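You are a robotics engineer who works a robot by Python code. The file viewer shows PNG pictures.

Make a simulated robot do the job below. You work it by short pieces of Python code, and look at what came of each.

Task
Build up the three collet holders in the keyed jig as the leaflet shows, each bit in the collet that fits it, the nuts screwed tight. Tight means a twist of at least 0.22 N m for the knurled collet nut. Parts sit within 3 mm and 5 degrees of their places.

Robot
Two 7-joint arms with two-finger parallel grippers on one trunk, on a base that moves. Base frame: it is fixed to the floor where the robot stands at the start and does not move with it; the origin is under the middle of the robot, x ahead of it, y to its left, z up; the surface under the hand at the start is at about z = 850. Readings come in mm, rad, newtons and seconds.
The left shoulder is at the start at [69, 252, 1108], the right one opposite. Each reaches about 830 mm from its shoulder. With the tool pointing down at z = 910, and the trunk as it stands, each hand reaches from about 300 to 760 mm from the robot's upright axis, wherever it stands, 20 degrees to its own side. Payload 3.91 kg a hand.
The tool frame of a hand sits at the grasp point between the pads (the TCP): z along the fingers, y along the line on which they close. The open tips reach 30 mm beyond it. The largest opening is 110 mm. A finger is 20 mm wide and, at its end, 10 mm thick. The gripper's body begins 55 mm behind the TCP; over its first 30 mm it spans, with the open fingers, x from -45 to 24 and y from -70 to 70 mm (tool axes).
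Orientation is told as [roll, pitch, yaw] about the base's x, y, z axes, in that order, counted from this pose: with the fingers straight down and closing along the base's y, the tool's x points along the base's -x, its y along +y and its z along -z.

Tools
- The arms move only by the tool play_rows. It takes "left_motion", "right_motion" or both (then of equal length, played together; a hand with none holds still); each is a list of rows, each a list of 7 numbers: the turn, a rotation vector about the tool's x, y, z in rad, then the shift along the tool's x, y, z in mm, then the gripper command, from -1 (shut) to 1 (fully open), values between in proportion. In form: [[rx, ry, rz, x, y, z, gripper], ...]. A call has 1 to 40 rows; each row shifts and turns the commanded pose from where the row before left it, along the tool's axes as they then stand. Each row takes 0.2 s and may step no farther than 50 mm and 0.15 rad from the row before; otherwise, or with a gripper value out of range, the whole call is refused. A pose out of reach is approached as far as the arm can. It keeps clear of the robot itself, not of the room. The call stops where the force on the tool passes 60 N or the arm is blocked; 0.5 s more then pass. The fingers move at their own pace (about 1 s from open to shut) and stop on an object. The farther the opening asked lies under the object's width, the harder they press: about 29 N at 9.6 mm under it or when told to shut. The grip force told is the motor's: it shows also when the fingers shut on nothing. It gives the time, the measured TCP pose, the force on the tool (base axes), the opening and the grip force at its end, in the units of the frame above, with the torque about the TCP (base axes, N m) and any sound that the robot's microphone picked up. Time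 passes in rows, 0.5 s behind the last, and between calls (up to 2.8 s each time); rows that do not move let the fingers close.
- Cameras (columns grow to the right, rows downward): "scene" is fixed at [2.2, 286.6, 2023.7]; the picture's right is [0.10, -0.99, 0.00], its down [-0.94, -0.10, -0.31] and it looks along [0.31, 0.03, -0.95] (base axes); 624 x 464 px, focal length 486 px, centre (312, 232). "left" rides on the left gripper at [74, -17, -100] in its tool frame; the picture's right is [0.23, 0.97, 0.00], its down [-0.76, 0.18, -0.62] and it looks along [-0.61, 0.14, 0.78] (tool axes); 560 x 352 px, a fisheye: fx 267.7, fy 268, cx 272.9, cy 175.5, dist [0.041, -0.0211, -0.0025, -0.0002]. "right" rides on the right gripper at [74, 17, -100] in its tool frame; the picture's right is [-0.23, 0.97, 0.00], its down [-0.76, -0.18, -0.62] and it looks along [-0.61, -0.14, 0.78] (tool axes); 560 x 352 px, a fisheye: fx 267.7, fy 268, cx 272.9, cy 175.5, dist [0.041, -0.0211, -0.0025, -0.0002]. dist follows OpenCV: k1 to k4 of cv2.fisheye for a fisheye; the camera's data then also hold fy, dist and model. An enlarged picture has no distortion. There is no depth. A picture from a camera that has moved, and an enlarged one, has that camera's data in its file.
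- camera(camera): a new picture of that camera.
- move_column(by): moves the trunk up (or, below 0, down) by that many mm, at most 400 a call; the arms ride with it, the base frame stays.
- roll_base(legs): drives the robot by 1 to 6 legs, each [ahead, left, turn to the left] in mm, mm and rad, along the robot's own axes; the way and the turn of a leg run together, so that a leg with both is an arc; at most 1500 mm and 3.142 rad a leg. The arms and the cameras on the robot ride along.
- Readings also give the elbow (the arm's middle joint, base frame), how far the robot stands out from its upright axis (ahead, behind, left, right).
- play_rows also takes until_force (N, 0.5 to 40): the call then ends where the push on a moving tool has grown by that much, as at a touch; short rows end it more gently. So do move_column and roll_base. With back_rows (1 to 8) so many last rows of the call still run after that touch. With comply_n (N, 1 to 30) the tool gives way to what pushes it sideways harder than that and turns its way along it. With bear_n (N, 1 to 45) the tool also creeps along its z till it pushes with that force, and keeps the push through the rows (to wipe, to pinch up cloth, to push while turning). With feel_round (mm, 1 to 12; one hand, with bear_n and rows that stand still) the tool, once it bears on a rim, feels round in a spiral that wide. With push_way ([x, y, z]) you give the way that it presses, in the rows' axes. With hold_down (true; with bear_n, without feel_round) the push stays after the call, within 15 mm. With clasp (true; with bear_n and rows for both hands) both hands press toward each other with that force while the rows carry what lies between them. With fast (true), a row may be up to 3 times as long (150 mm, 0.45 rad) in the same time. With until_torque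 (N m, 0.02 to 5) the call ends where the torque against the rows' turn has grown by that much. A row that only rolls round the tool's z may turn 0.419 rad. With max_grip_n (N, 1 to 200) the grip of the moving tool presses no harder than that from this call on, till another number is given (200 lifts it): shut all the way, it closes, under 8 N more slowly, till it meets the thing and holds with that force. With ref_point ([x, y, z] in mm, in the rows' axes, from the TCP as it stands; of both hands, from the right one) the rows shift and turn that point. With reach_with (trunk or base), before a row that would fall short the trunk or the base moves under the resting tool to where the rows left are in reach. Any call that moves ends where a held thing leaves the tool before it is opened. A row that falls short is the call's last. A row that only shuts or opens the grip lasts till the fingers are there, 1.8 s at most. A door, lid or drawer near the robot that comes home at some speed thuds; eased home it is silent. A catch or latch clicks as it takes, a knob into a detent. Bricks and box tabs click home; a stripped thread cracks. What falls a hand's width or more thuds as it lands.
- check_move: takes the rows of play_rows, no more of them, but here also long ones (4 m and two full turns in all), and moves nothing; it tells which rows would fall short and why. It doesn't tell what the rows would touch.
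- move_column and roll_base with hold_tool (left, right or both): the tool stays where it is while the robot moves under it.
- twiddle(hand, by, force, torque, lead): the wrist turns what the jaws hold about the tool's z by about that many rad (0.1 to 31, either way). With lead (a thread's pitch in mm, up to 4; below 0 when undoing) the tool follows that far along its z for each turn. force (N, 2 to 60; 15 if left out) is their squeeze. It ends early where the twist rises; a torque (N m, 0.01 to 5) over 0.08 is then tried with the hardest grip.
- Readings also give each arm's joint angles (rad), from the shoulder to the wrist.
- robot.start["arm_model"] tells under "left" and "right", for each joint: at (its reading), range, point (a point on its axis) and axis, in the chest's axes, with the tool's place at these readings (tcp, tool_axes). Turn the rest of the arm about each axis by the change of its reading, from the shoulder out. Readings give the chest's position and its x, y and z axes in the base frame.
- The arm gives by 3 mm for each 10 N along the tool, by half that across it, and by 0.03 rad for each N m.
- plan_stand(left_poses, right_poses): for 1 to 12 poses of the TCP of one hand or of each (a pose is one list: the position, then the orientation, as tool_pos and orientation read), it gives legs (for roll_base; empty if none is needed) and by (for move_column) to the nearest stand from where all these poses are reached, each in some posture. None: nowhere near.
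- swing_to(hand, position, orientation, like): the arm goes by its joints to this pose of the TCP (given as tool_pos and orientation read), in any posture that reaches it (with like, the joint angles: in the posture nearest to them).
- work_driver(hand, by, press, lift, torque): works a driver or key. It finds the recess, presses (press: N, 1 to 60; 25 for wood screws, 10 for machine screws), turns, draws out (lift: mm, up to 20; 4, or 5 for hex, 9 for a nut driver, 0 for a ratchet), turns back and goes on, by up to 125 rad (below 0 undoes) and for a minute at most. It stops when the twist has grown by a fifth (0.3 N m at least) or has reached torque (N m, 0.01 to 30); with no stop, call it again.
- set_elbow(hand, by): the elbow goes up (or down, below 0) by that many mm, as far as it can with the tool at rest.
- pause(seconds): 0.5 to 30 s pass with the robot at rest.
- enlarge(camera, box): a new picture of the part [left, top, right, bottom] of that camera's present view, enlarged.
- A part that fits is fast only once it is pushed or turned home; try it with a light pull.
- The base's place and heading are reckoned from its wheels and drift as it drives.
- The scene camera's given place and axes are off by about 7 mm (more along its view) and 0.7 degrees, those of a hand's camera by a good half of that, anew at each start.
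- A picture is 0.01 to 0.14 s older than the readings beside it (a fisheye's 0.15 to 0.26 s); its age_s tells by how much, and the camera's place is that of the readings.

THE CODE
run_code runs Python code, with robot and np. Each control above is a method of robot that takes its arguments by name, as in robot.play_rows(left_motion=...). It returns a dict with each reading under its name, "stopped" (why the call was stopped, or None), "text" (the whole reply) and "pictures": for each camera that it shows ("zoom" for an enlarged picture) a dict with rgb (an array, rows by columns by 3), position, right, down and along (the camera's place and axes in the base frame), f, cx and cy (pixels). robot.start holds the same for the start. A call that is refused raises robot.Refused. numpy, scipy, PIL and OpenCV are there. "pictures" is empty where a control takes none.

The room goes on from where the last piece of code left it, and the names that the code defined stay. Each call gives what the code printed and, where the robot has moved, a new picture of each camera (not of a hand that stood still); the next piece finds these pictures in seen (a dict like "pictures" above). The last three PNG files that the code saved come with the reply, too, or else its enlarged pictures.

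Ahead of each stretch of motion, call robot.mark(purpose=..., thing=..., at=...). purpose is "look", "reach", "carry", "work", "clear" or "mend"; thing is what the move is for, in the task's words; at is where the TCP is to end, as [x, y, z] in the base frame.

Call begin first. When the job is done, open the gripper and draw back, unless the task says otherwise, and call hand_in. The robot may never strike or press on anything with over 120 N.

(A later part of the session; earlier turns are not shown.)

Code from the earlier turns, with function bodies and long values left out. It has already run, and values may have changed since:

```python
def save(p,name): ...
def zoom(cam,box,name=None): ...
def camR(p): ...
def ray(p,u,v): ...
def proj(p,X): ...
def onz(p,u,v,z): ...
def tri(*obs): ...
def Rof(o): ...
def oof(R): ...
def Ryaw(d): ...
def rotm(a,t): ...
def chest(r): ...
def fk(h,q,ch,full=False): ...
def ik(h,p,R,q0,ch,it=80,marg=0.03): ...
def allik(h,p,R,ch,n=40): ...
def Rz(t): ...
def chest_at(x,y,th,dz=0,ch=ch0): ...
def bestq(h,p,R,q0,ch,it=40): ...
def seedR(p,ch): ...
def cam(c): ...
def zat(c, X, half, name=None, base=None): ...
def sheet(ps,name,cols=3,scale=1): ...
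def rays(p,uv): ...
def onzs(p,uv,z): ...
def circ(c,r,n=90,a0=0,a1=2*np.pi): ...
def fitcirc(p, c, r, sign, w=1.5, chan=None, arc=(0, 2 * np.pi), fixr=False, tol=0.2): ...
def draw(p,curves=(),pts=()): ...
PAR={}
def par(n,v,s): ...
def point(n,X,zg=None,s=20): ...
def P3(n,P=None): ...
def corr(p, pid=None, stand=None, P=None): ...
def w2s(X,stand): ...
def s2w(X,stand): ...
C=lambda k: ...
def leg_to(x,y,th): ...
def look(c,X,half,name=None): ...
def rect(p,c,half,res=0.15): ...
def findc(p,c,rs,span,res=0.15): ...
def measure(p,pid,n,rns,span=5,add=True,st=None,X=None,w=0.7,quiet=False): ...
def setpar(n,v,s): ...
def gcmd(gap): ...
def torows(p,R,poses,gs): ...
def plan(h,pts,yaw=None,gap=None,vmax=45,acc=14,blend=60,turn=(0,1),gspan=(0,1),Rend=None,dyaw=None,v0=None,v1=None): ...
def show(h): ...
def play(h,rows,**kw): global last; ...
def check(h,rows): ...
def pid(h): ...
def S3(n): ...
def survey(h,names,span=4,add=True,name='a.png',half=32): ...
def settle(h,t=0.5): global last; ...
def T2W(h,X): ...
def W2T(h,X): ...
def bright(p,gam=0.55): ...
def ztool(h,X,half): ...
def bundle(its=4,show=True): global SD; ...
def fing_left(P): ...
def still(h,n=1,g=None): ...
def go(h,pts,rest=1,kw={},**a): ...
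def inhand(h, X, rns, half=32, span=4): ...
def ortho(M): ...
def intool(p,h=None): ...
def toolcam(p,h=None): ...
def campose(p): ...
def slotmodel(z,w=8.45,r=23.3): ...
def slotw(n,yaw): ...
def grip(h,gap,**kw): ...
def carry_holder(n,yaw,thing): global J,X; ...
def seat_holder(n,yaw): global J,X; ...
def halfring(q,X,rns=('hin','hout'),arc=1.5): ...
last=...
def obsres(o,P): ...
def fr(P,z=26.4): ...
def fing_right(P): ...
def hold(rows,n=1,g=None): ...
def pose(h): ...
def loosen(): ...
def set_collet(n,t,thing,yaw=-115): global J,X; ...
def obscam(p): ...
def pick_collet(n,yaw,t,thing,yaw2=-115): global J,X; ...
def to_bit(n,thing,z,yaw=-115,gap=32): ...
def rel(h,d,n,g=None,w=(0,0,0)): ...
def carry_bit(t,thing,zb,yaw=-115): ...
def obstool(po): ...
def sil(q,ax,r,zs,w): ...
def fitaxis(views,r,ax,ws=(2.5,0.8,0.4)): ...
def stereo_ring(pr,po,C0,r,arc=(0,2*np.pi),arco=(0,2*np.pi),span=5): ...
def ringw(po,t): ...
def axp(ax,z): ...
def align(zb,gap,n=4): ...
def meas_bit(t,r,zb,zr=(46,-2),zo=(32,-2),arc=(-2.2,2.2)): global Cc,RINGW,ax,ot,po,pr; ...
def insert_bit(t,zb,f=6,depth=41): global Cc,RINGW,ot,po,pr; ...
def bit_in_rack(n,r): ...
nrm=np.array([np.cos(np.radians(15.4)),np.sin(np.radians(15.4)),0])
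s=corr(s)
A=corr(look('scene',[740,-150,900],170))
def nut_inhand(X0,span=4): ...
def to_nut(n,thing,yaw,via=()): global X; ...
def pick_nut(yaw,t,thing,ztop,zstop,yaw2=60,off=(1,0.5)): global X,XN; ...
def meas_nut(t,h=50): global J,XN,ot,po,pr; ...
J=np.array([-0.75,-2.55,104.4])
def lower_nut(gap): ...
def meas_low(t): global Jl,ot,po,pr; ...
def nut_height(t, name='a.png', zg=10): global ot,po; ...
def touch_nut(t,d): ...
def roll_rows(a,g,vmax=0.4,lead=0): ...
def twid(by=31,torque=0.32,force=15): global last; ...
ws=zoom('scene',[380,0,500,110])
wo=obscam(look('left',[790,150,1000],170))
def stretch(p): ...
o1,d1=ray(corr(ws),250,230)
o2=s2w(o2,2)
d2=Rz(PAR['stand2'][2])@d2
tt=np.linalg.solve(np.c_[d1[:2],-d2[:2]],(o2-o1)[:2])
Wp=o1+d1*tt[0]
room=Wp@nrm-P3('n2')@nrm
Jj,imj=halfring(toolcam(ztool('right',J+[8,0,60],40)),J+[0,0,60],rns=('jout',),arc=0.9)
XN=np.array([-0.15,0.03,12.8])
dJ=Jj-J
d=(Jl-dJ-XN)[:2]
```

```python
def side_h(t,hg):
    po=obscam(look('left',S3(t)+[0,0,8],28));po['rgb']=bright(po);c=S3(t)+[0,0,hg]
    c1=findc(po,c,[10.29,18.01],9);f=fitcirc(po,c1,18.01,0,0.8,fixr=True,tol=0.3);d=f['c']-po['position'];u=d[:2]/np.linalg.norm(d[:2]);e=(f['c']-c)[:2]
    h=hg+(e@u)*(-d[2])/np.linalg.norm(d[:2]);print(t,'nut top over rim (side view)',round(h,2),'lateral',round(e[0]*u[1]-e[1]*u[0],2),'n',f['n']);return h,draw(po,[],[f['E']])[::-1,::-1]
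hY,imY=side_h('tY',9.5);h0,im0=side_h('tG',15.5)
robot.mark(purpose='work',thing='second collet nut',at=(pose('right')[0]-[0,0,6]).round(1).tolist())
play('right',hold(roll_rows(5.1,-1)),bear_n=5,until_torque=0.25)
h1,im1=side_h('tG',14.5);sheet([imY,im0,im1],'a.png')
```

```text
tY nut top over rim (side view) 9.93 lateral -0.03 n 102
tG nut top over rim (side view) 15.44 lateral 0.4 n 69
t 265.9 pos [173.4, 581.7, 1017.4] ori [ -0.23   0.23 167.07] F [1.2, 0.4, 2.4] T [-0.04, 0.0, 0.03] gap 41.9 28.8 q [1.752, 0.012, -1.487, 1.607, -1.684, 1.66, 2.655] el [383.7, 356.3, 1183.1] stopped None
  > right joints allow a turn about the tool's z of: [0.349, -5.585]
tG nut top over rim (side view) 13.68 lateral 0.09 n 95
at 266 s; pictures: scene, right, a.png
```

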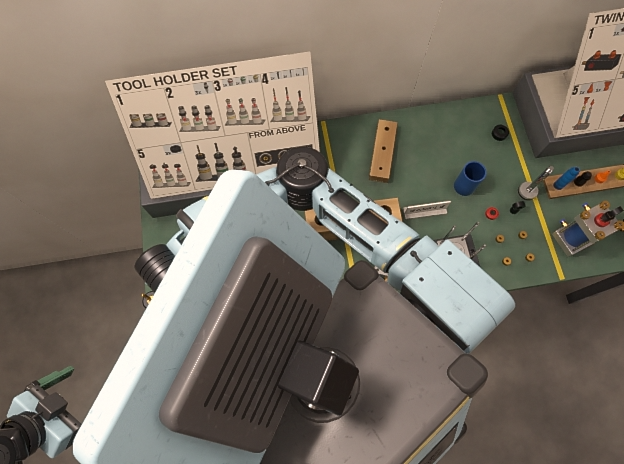

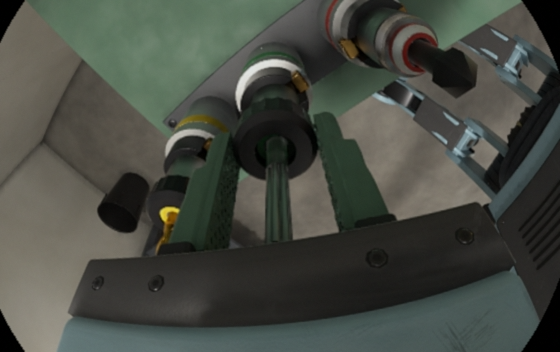

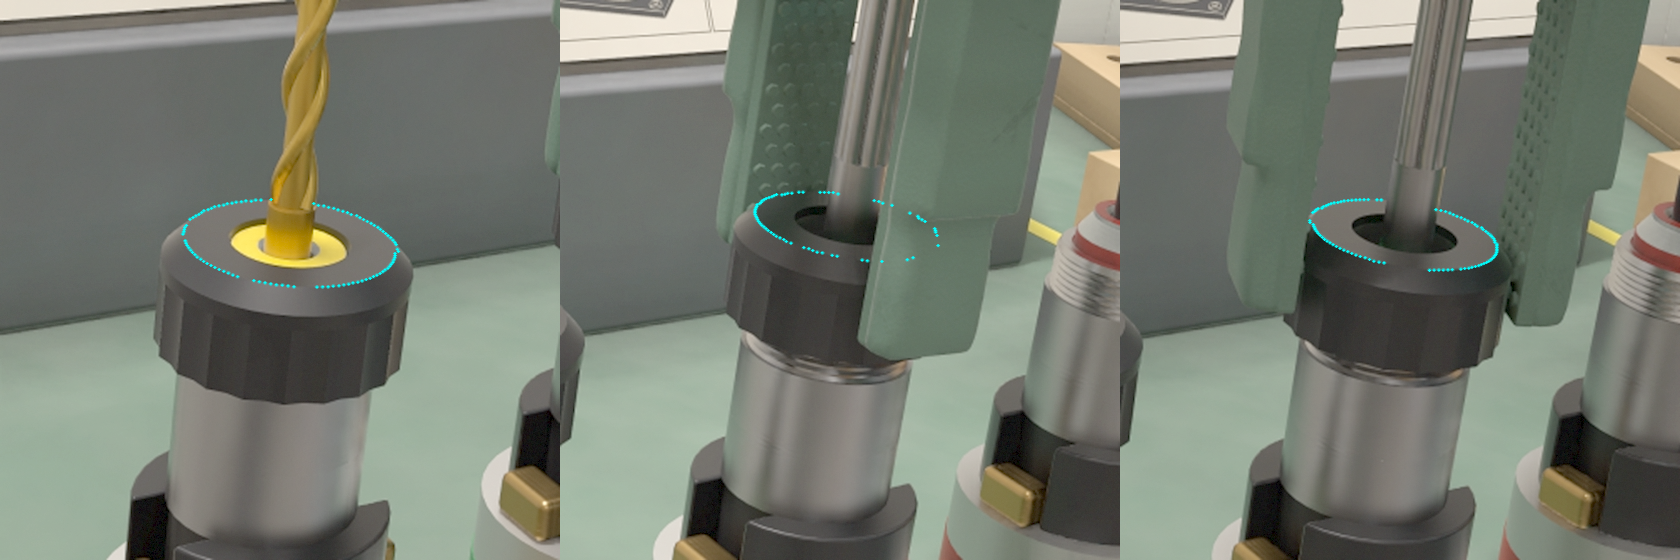

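```python
def stroke(a=5.3,back=None,shift=(0,0,0)):
    go_=gcmd(54);back=a if back is None else back
    b=roll_rows(-back,go_);b[0][2]=-0.14;b[1][2]+=roll_rows(-back,go_)[0][2]+0.14;b[0][3:6]=[float(v) for v in shift]
    rows=[[0,0,0,0,0,0,go_]]+b+[[0,0,0,0,0,0,go_],[0,0,0,0,0,0,-1]]+roll_rows(a,-1,lead=1.5)
    return play('right',rows,until_torque=0.15)
stroke(shift=(-0.1,0,-0.8))
if not last['stopped']: stroke()
h2,im2=side_h('tG',11.5);Xn,im,q=nut_inhand(XN);sheet([im2,im],'a.png')
```

```text
t 273.6 pos [173.0, 582.2, 1014.7] ori [ -0.17   0.06 167.42] F [-0.2, 0.5, 3.0] T [-0.01, 0.02, 0.01] gap 42.2 28.9 q [1.751, 0.014, -1.491, 1.607, -1.684, 1.653, 2.649] el [387.3, 360.9, 1181.8] stopped None
  > right joints allow a turn about the tool's z of: [0.349, -5.585]
t 281.3 pos [172.4, 580.0, 1012.2] ori [ -0.23   0.11 167.48] F [0.0, 0.7, 1.2] T [-0.21, 0.02, 0.03] gap 42.4 28.6 q [1.744, 0.014, -1.489, 1.609, -1.693, 1.655, 2.648] el [384.3, 359.7, 1180.3] stopped None
  > right joints allow a turn about the tool's z of: [0.349, -5.585]
tG nut top over rim (side view) 11.33 lateral 0.15 n 95
nin [-1.16 -0.13 12.8 ] 10.52 79 0.033 -> [ 0.39  0.18 10.47]
nface [-1.21 -0.14 12.8 ] 18.31 95 0.029 -> [-0.01  0.1  10.99]
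at 281 s; pictures: scene, right, a.png
```

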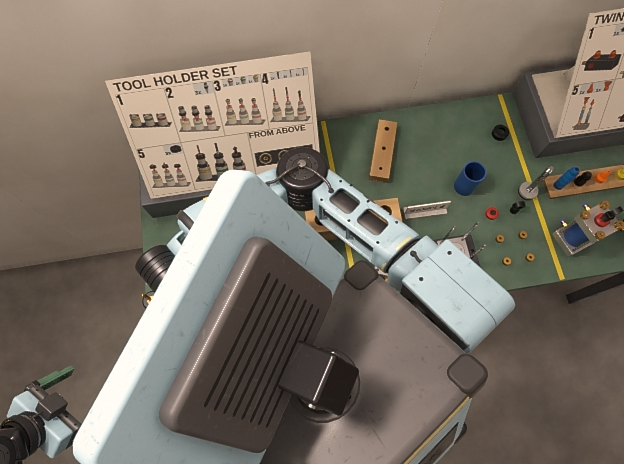

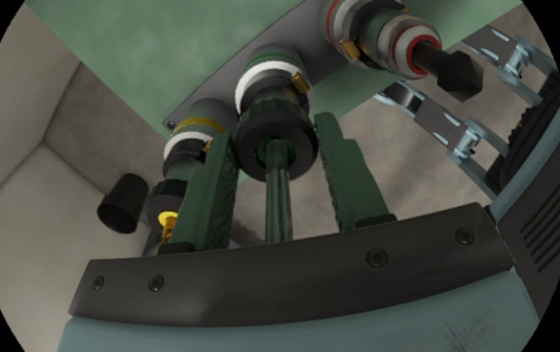

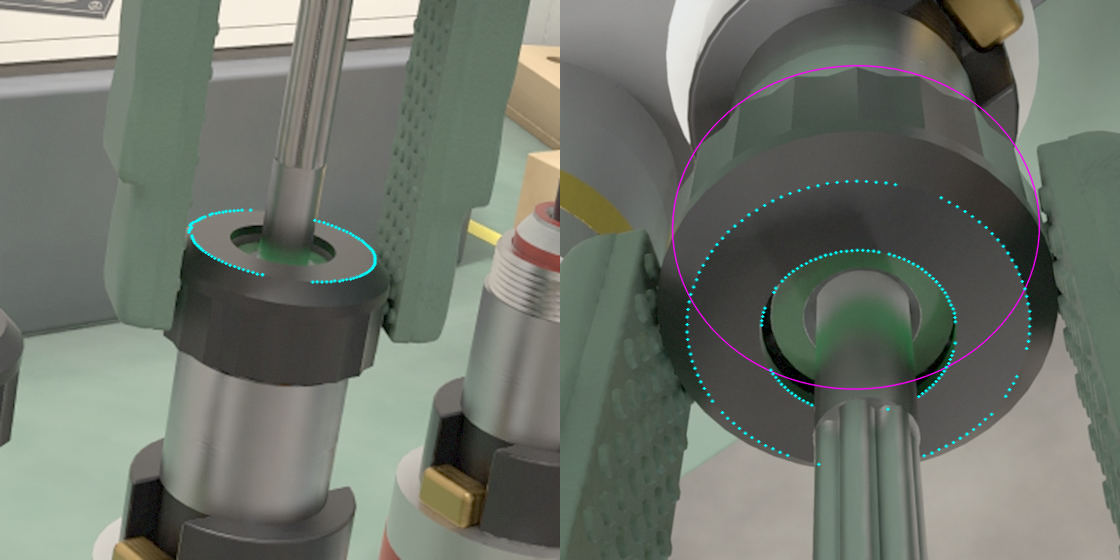

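```python
stroke(4.0,5.3,shift=(0,0,-2.3))
print(side_h('tG',10.5)[0]);Xn,im,q=nut_inhand(XN)
if Xn[2]>11:
    twid(by=12);h3,im3=side_h('tG',9.8);Xn,im,q=nut_inhand(XN);sheet([im3,im],'a.png')
```

```text
t 288.3 pos [173.3, 581.4, 1014.6] ori [   0.      0.06 -118.03] F [1.2, -0.2, 1.1] T [0.01, 0.04, 0.01] gap 42.3 28.8 q [1.787, 0.016, -1.525, 1.609, -1.649, 1.618, 1.351] el [386.7, 359.4, 1191.3] stopped None
  > right joints allow a turn about the tool's z of: [1.745, -4.363]
tG nut top over rim (side view) 11.0 lateral 0.04 n 64
11.003812145592464
nin [ 1.27  0.2  12.8 ] 9.67 56 0.055 -> [-3.32 -0.73 19.94]
nface [ 0.57  0.17 12.8 ] 17.83 85 0.023 -> [-0.14  0.03 13.89]
t 310.7 pos [173.3, 580.8, 1012.5] ori [  0.52   0.23 -22.35] F [0.1, -0.9, -0.1] T [0.0, 0.02, 0.01] gap 64.6 0.0 q [1.806, 0.017, -1.552, 1.614, -1.637, 1.587, -0.312] el [386.8, 359.3, 1197.2] stopped the twist at the wrist rose to the torque asked for
  > fingers rolled: 5.533
  > strokes: 4
  > stopped: the twist at the wrist rose to the torque asked for
sank 1.8518919697194178
tG nut top over rim (side view) 8.87 lateral -0.14 n 95
nin [ 0.36  0.05 12.8 ] 10.34 64 0.04 -> [ 0.66  0.11 12.33]
nface [ 0.36  0.08 12.8 ] 17.98 82 0.044 -> [ 0.22  0.05 13.02]
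at 311 s; pictures: scene, right, a.png
```

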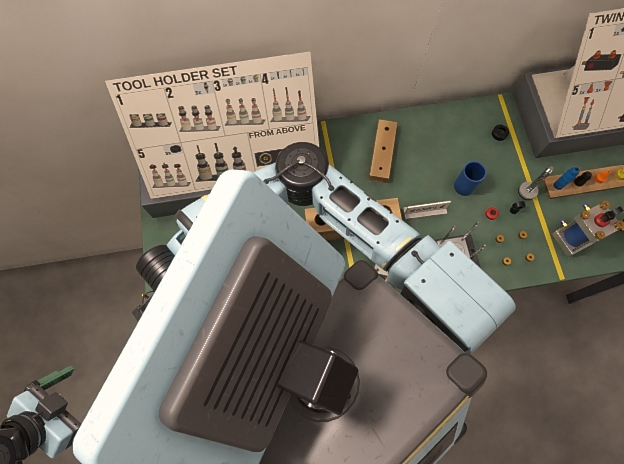

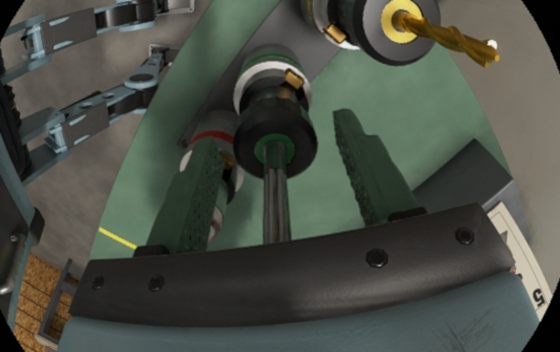

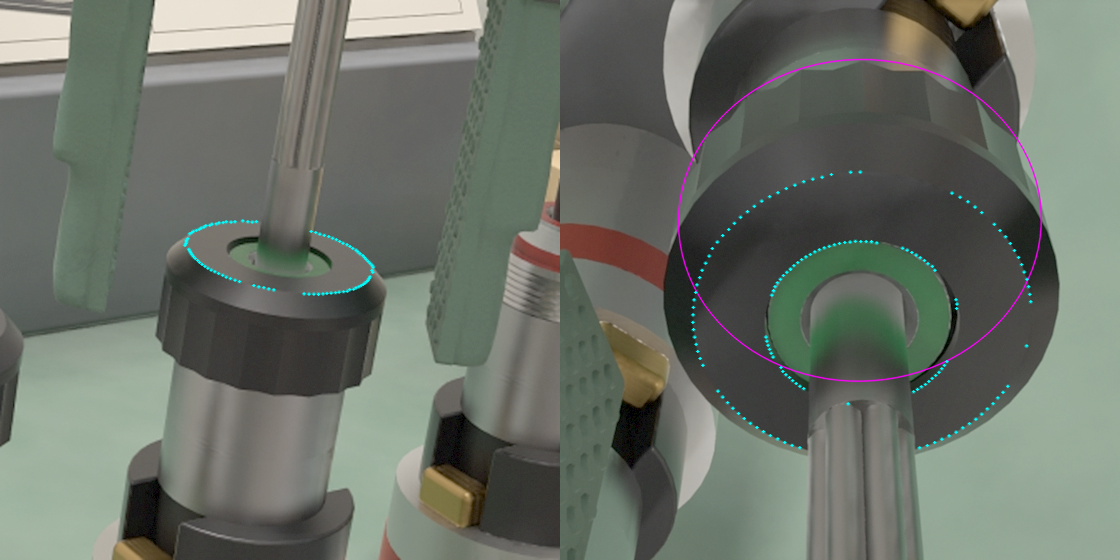

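```python
tv=np.array([-nrm[1],nrm[0],0]);e1=onz(A,505,293,970);e2=onz(s,589,12,1210);e3=onz(A,484,311,968);cl=[(P3('n3')-e)@tv for e in(e1,e2,e3)];print(e1,e2,e3,cl)
if min(cl)>68:
    ZT=1155;BU=52
    robot.mark(purpose='clear',thing='second collet nut',at=(S3('tG')+[0,0,130]).round(1).tolist())
    to_nut('n3','third collet nut',-74)
    REF={t:obscam(look('left',S3(t)+[0,0,28],40)) for t in['tY','tG','tR']};sheet([bright(REF[t],0.7)[::-1,::-1] for t in REF],'b.png')
```

```text
[ 664.14 -240.9   970.  ] [ 823.44 -209.32 1210.  ] [ 651.41 -228.37  968.  ] [np.float64(73.06362339321026), np.float64(84.92569512891703), np.float64(57.60937611777785)]
at 311 s; pictures: none, as the robot has not moved
```

```python
b0=onz(A,427,375,852);zs=np.arange(900,990);zt=zs[np.argmin([np.linalg.norm((onz(A,484,311,z)-b0)[:2]) for z in zs])]
cl=[(P3('n3')-e)@tv for e in(b0,onz(A,484,311,zt),onz(A,505,293,zt))];print(b0,zt,cl)
if min(cl)>65:
    ZT=1155;BU=52
    robot.mark(purpose='clear',thing='second collet nut',at=(S3('tG')+[0,0,130]).round(1).tolist())
    to_nut('n3','third collet nut',-74)
    REF={t:obscam(look('left',S3(t)+[0,0,28],40)) for t in['tY','tG','tR']};sheet([bright(REF[t],0.7)[::-1,::-1] for t in REF],'b.png')
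```

```text
[ 669.07 -243.39  852.  ] 938 [np.float64(76.77498889641552), np.float64(76.34244492449201), np.float64(93.5462840344507)]
33 rows: every row is in reach
t 317.6 pos [733.6, -133.7, 919.4] ori [  0.23   0.06 -73.8 ] F [-0.2, -0.4, -0.3] T [-0.01, 0.0, -0.01] gap 59.8 0.0 q [1.62, 1.62, -1.801, 0.883, -1.243, 1.215, -1.808] el [440.8, -121.6, 1207.2] stopped None
  > right joints allow a turn about the tool's z of: [4.712, -1.222]
[ 733.35 -134.31  871.96] [ 734.22 -133.67  919.21] [-0.49 -1.15 47.25]
nin [ 1.65 -1.46 47.25] 10.25 98 0.027 -> [ 1.33 -1.54 47.91]
nface [ 1.65 -1.5  47.25] 17.84 115 0.029 -> [ 0.97 -1.66 48.64]
at 318 s; pictures: scene, right, a.png, b.png
```

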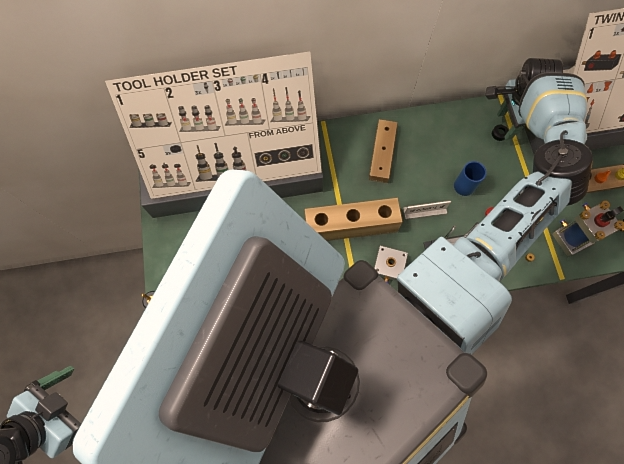

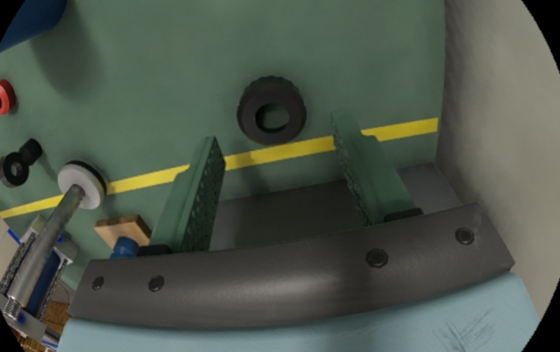

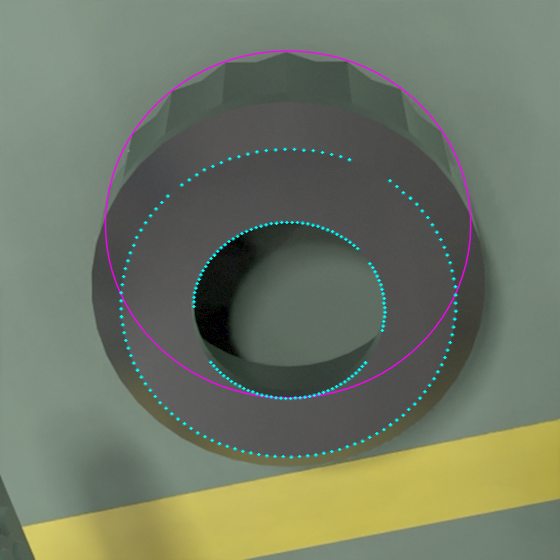

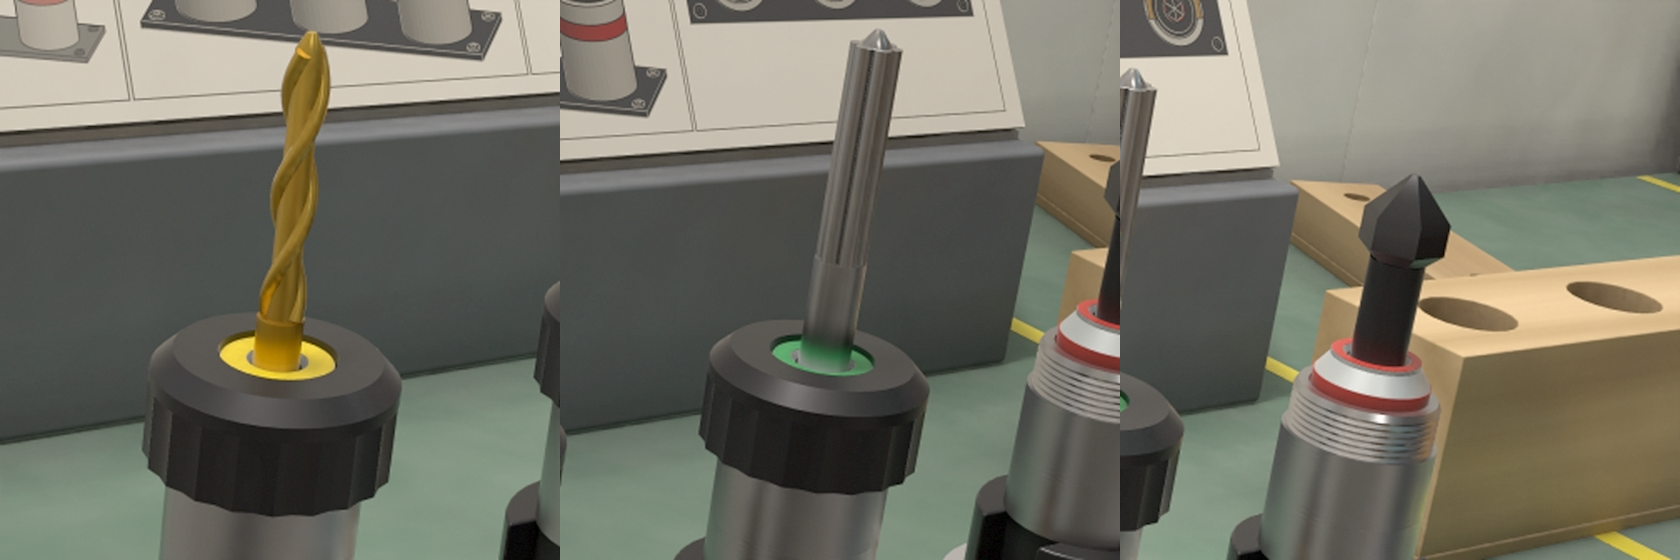

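```python
if pick_nut(-74,'tR','third collet nut',13.5,1080,yaw2=102,off=(0.5,0)): meas_nut('tR',40)
Jj,imj=halfring(toolcam(ztool('right',J+[8,0,60],40)),J+[0,0,60],rns=('jout',),arc=0.9);print(Jj-J)
```

```text
t 320.1 pos [732.2, -134.0, 883.5] ori [  0.17  -0.06 -74.31] F [0.1, 0.0, -0.1] T [0.02, -0.01, 0.0] gap 41.6 28.8 q [1.534, 1.567, -1.873, 0.841, -1.117, 1.11, -1.834] el [449.0, -106.2, 1197.5] stopped None
  > right joints allow a turn about the tool's z of: [4.712, -1.047]
[ 732.57 -133.03  883.63] vertical [   0.6    -1.81 1000.  ]
nin [-1.89 -0.18 13.5 ] 10.56 96 0.028 -> [-0.03  0.19 10.72]
nface [-1.88 -0.22 13.5 ] 18.38 101 0.029 -> [-0.41  0.08 11.3 ]
38 rows: every row is in reach
t 328.2 pos [195.0, 498.7, 1078.8] ori [ -0.11  -0.11 102.33] F [0.4, -1.2, -0.9] T [0.01, -0.01, 0.04] gap 41.6 29.2 q [1.951, 0.227, -1.492, 1.957, -1.457, 1.628, -2.346] el [437.4, 310.1, 1247.6] stopped None
  > right joints allow a turn about the tool's z of: [5.934, -0.524]
[196.08 499.25 988.2 ] [ 194.75  498.7  1079.32]
nin [-0.19  0.1  11.1 ] 10.39 76 0.024 -> [ 0.49  0.24 10.09]
nface [-0.21  0.1  11.1 ] 17.99 101 0.035 -> [-0.3   0.08 11.24]
hout [-1.37 -2.48 91.12] 15.33 98 0.019 -> [-0.86 -2.36 89.8 ]
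nut [-0.04  0.13 10.86] holder [-0.86 -2.36 89.8 ] pred [-0.21 -0.88 91.12] vertical [   1.69    0.57 1000.  ]
jout [ -0.61  -2.6  149.8 ] 28.05 57 0.03 -> [ -0.58  -2.6  149.7 ]
[ 0.28 -0.24 59.89]
at 328 s; pictures: scene, right, b.png, a.png
```

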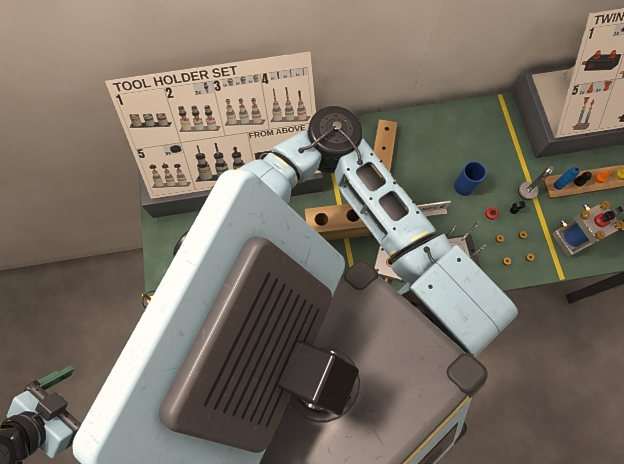

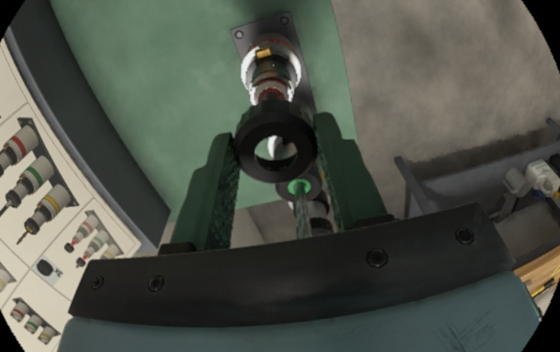

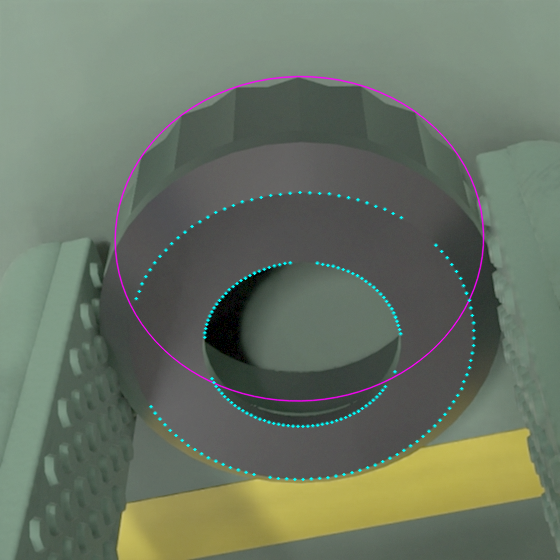

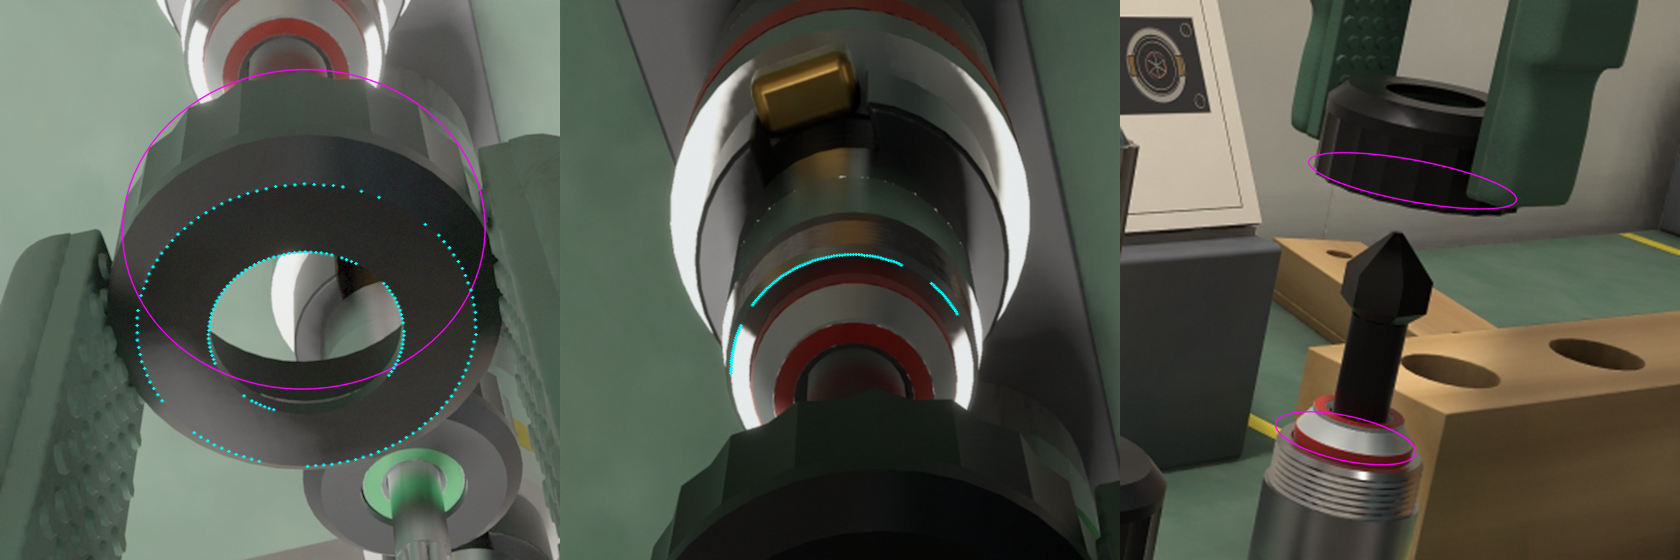

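```python
XN=np.array([-0.25,0.1,11.1]);dJ=Jj-J
Jw=T2W('right',J);p0,R=pose('right');a=Jw-R@(XN+[0,0,19.7])
go('right',[np.r_[a[:2],p0[2]-8],a+[0,0,6]],vmax=5,acc=3,blend=5,rest=2,kw=dict(until_force=5))
meas_low('tR');d=(Jl-dJ-XN)[:2];print('correction',d)
if np.linalg.norm(d)<1.5 and not last['stopped']: touch_nut('tR',d);print(side_h('tR',15.5)[0])
```

```text
t 331.4 pos [197.1, 499.1, 1026.1] ori [ -0.11  -0.23 102.33] F [0.5, 0.2, -0.9] T [0.02, 0.0, 0.0] gap 41.6 28.7 q [1.866, 0.234, -1.574, 1.969, -1.574, 1.567, -2.347] el [441.3, 307.1, 1217.4] stopped None
  > right joints allow a turn about the tool's z of: [5.236, -0.524]
jout [ 0.11 -0.13 98.37] 28.14 97 0.047 -> [ 0.38 -0.07 97.63]
side view mid 1.31 r 20.28 along [-0.68 -0.74  0.  ]
side view mid -1.62 r 17.62 along [-0.68 -0.74  0.  ]
socket [ 0.38 -0.07 97.63] vertical [  2.86   1.81 999.99]
correction [0.35 0.07]
t 334.0 pos [196.4, 499.2, 1016.2] ori [ -0.11  -0.23 102.33] F [0.2, 0.7, -0.2] T [0.03, 0.05, 0.01] gap 41.4 28.8 q [1.848, 0.234, -1.59, 1.967, -1.597, 1.555, -2.349] el [438.4, 309.8, 1208.7] stopped stopped in row 10 (right hand): the force on the tool changed by as much as was asked; the commanded pose now lies on the row's line, as far along as the tool got
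  > right joints allow a turn about the tool's z of: [5.411, -0.524]
  > stopped in row 10 (right hand): the force on the tool changed by as much as was asked; the commanded pose now lies on the row's line, as far along as the tool got
went 10.475962875914092
nin [-0.16  0.09 11.1 ] 10.3 56 0.041 -> [-0.16  0.09 11.09]
nface [-0.2   0.08 11.1 ] 17.92 82 0.03 -> [-0.56  0.01 11.64]
jout [-0.62  0.04 87.9 ] 28.12 107 0.047 -> [-0.4   0.08 87.33]
nut [-0.42  0.03 11.46] socket [-0.4   0.08 87.33] nut top over holder rim 15.565417853634093
tR nut top over rim (side view) 15.76 lateral 0.38 n 80
15.760253768786
at 334 s; pictures: scene, right, a.png
```

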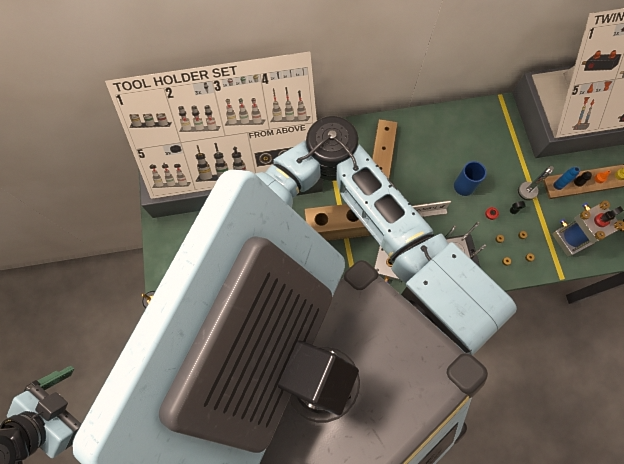

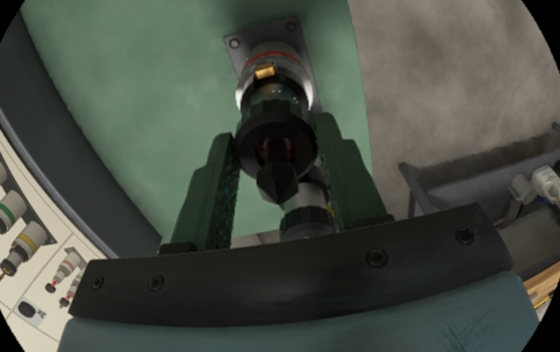

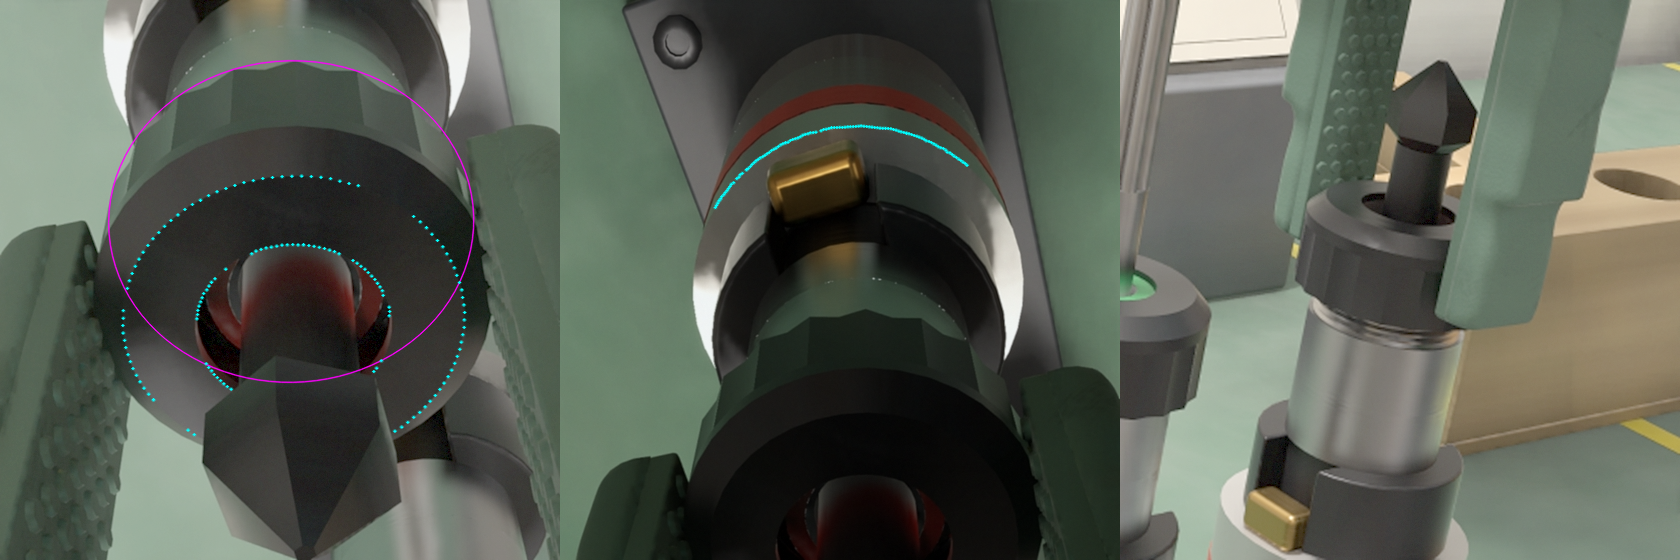

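```python
robot.mark(purpose='work',thing='third collet nut',at=(pose('right')[0]-[0,0,6]).round(1).tolist())
play('right',hold(roll_rows(5.0,-1)),bear_n=5,until_torque=0.25,ref_point=[-0.3,0,0])
h1,im1=side_h('tR',14.5);ims=[im1]
if h1<15.2 and not last['stopped']:
    for sh in[(-0.3,0,-1.3),(0,0,-0.5),(0,0,-0.5)]:
        stroke(shift=sh);h,im=side_h('tR',12);ims.append(im)
        if last['stopped']:break
sheet(ims,'a.png',4,0.7)
```

```text
t 338.1 pos [196.8, 499.2, 1014.5] ori [  0.06  -0.06 175.27] F [0.4, -0.2, 3.2] T [-0.02, 0.02, 0.04] gap 41.4 27.8 q [1.721, 0.229, -1.47, 1.962, -1.676, 1.686, 2.646] el [437.5, 308.5, 1172.5] stopped None
  > right joints allow a turn about the tool's z of: [0.349, -5.585]
tR nut top over rim (side view) 13.91 lateral 0.05 n 67
t 345.7 pos [197.4, 499.0, 1013.4] ori [ -0.06   0.11 175.61] F [-0.3, 1.1, -0.2] T [0.01, -0.02, 0.06] gap 41.4 28.2 q [1.714, 0.227, -1.466, 1.963, -1.682, 1.691, 2.641] el [436.0, 307.3, 1170.7] stopped None
  > right joints allow a turn about the tool's z of: [0.349, -5.585]
tR nut top over rim (side view) 13.07 lateral 0.6 n 64
t 353.4 pos [197.1, 499.1, 1013.2] ori [  0.06   0.   175.73] F [-0.1, 0.2, 1.1] T [0.02, -0.03, 0.06] gap 41.4 27.2 q [1.716, 0.227, -1.475, 1.96, -1.679, 1.684, 2.639] el [435.9, 306.7, 1171.4] stopped None
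  > right joints allow a turn about the tool's z of: [0.349, -5.585]
tR nut top over rim (side view) 11.83 lateral 0.02 n 65
t 361.4 pos [195.7, 499.0, 1010.6] ori [  0.11   0.06 175.9 ] F [-1.1, -0.9, 1.1] T [-0.01, -0.02, -0.04] gap 41.4 28.0 q [1.717, 0.225, -1.475, 1.962, -1.681, 1.686, 2.639] el [435.8, 308.6, 1168.1] stopped None
  > right joints allow a turn about the tool's z of: [0.349, -5.585]
tR nut top over rim (side view) 10.39 lateral 0.16 n 70
at 361 s; pictures: scene, right, a.png
```

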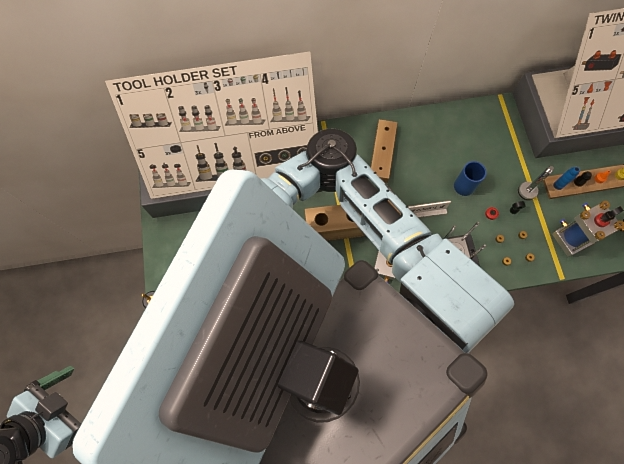

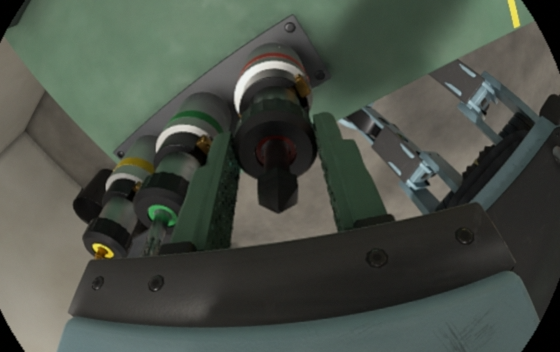

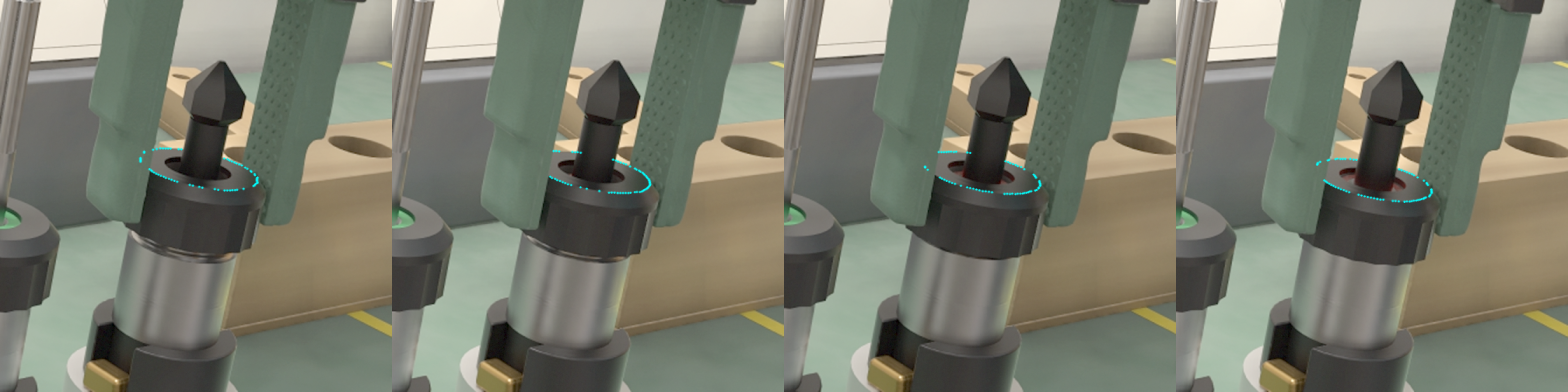

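```python
twid(by=12);h3,im3=side_h('tR',9.5);Xn,im,q=nut_inhand(XN);sheet([im3,im],'a.png')
```

```text
t 382.8 pos [197.4, 498.3, 1010.1] ori [ 0.06  0.23 -8.31] F [0.0, 0.0, -0.3] T [0.01, 0.0, 0.0] gap 63.8 0.1 q [1.745, 0.232, -1.51, 1.963, -1.665, 1.642, -0.429] el [439.0, 303.8, 1180.3] stopped the twist at the wrist rose to the torque asked for
  > fingers rolled: 4.189
  > strokes: 4
  > stopped: the twist at the wrist rose to the torque asked for
sank 1.8680152513709345
tR nut top over rim (side view) 9.44 lateral 0.3 n 93
nin [ 0.17 -0.08 11.1 ] 9.75 64 0.044 -> [-3.84 -0.9  17.15]
nface [-0.62 -0.05 11.1 ] 18.12 77 0.031 -> [-0.18  0.04 10.44]
at 383 s; pictures: scene, right, a.png
```

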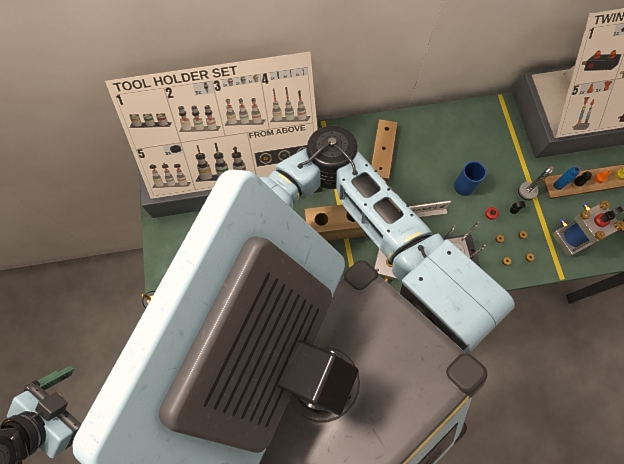

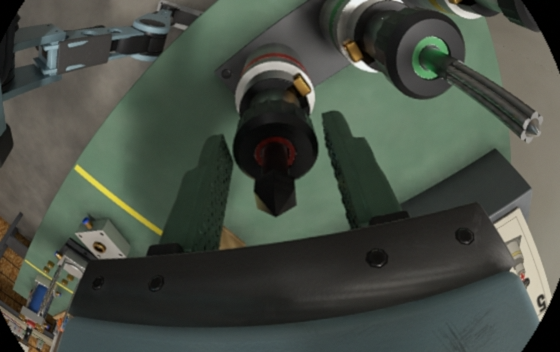

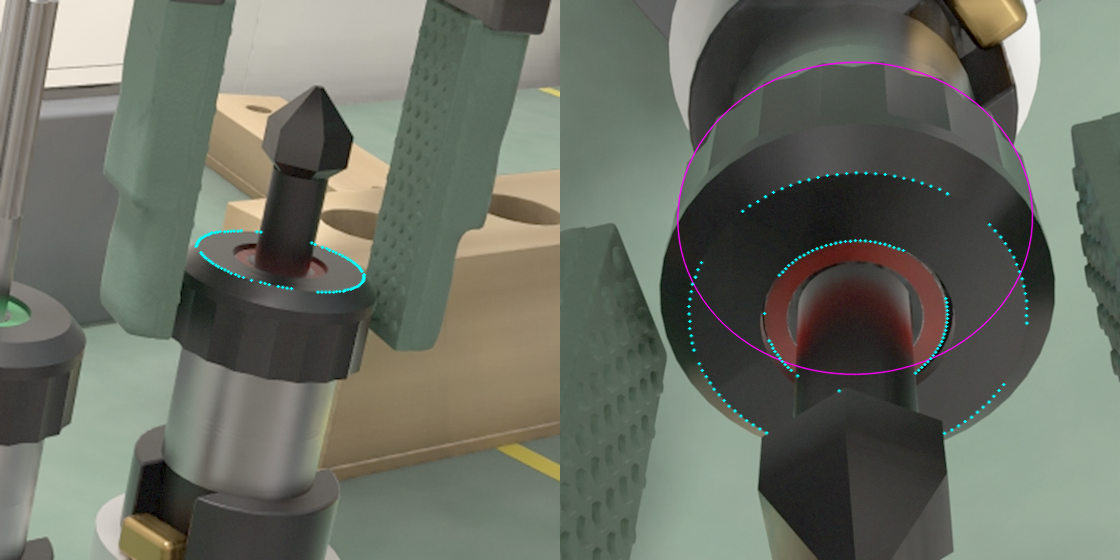

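```python
p0=pose('right')[0];end=np.array([p0[0]+10,p0[1],1200])
robot.mark(purpose='clear',thing='third collet nut',at=end.round(1).tolist())
go('right',[np.r_[p0[:2],1110],end],gap=110,gspan=(0.55,0.9),blend=20,v0=8,rest=2)
ims=[];ims2=[]
for t,r_,zs in[('tY',4.05,None),('tG',5.05,None),('tR',6.05,None)]:
    h,im=side_h(t,9.5)
    Xn,im2,q=nut_inhand(W2T('right',S3(t)+[0,0,9.5]),5)
    pj=toolcam(ztool('right',Xn+[0,0,40],45));f=fitcirc(pj,findc(pj,Xn+[0,0,69.7],[28.03],4),28.03,0,0.5,fixr=True)
    print(t,'nut face minus socket centre',(Xn-f['c'])[:2]);ims2.append(draw(dict(pj,rgb=bright(pj,0.7)),[],[f['E']]))
sheet(ims2,'b.png')
o=obscam(look('left',S3('tG')+[-8,15,-5],105))
ax_=[[S3(t)+[0,0,-60],S3(t)+[0,0,85]] for t in['tY','tG','tR']]
sheet([bright(o,0.7)[::-1,::-1],draw(dict(o,rgb=bright(o,0.7)),ax_)[::-1,::-1]],'a.png',2,1.5)
zoom('scene',[350,85,624,290],'c.png');
```

```text
t 385.1 pos [207.2, 499.6, 1199.5] ori [ 0.06  0.23 -8.31] F [0.8, -0.5, 0.6] T [0.0, 0.0, 0.0] gap 109.3 0.1 q [2.166, 0.234, -1.36, 1.817, -1.21, 1.759, -0.504] el [432.2, 296.2, 1323.0] stopped None
  > right joints allow a turn about the tool's z of: [4.014, -2.443]
tY nut top over rim (side view) 9.7 lateral -0.08 n 102
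Traceback (most recent call last):
  File "code74", line 3, in nut_inhand
    p=ztool('right',np.array(X0)+[3,0,5],30);p['rgb']=bright(p);q=toolcam(p);c=findc(q,X0,[10.29,18.01],span);out=[];Es=[]
  File "code27", line 5, in ztool
    def ztool(h,X,half): return zat(h,T2W(h,X),half)
                                ~~~^^^^^^^^^^^^^^^^^
  File "code14", line 10, in zat
    z=zoom(c,box,name);z['cam']=c;return z
  File "code2", line 3, in zoom
    r=robot.enlarge(camera=cam,box=[int(round(b)) for b in box]); p=r['pictures']['zoom']
Refused: -9 is not a number from 0 to 352
at 385 s; pictures: scene, right, 740_zoom.png
```

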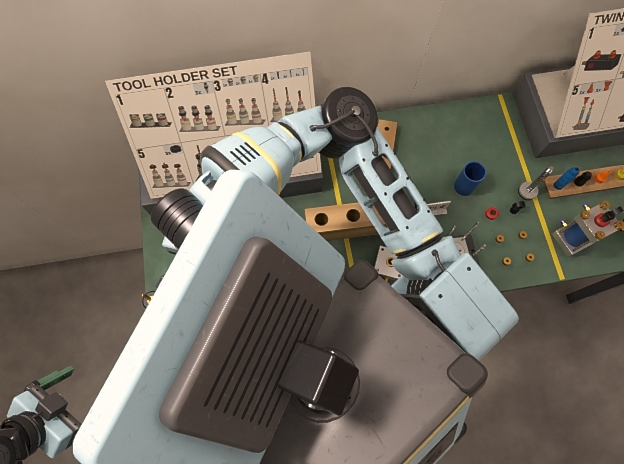

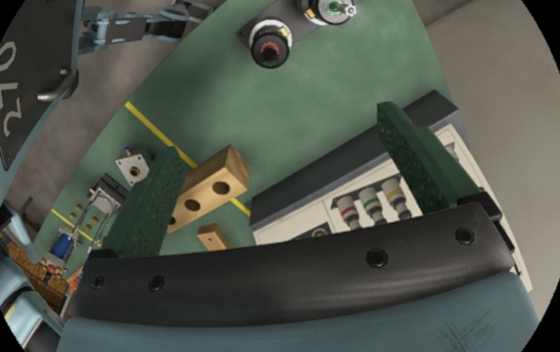

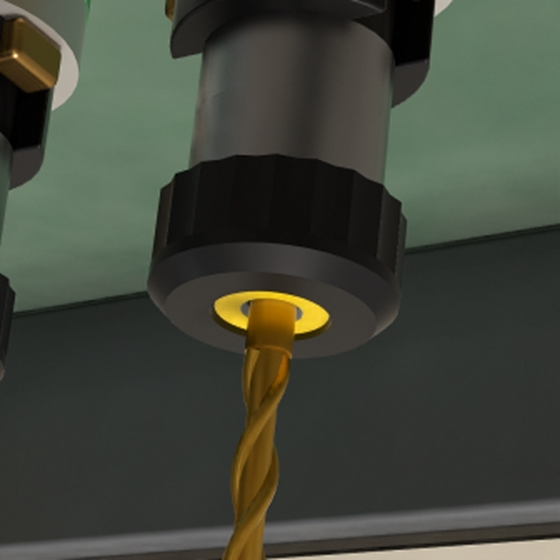

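```python
for t in['tY','tG','tR']: side_h(t,9.5)
o=obscam(look('left',S3('tG')+[-8,15,-5],105))
ax_=[[S3(t)+[0,0,-60],S3(t)+[0,0,85]] for t in['tY','tG','tR']]
sheet([bright(o,0.7)[::-1,::-1],draw(dict(o,rgb=bright(o,0.7)),ax_)[::-1,::-1]],'a.png',2,1.5)
sheet([zoom('scene',[400,85,624,290]),zoom('right',[20,110,260,280]),zoom('right',[235,0,375,90])],'b.png')
```

```text
tY nut top over rim (side view) 9.72 lateral -0.15 n 102
tG nut top over rim (side view) 9.05 lateral -0.08 n 98
tR nut top over rim (side view) 9.64 lateral 0.37 n 90
at 385 s; pictures: a.png, b.png
```

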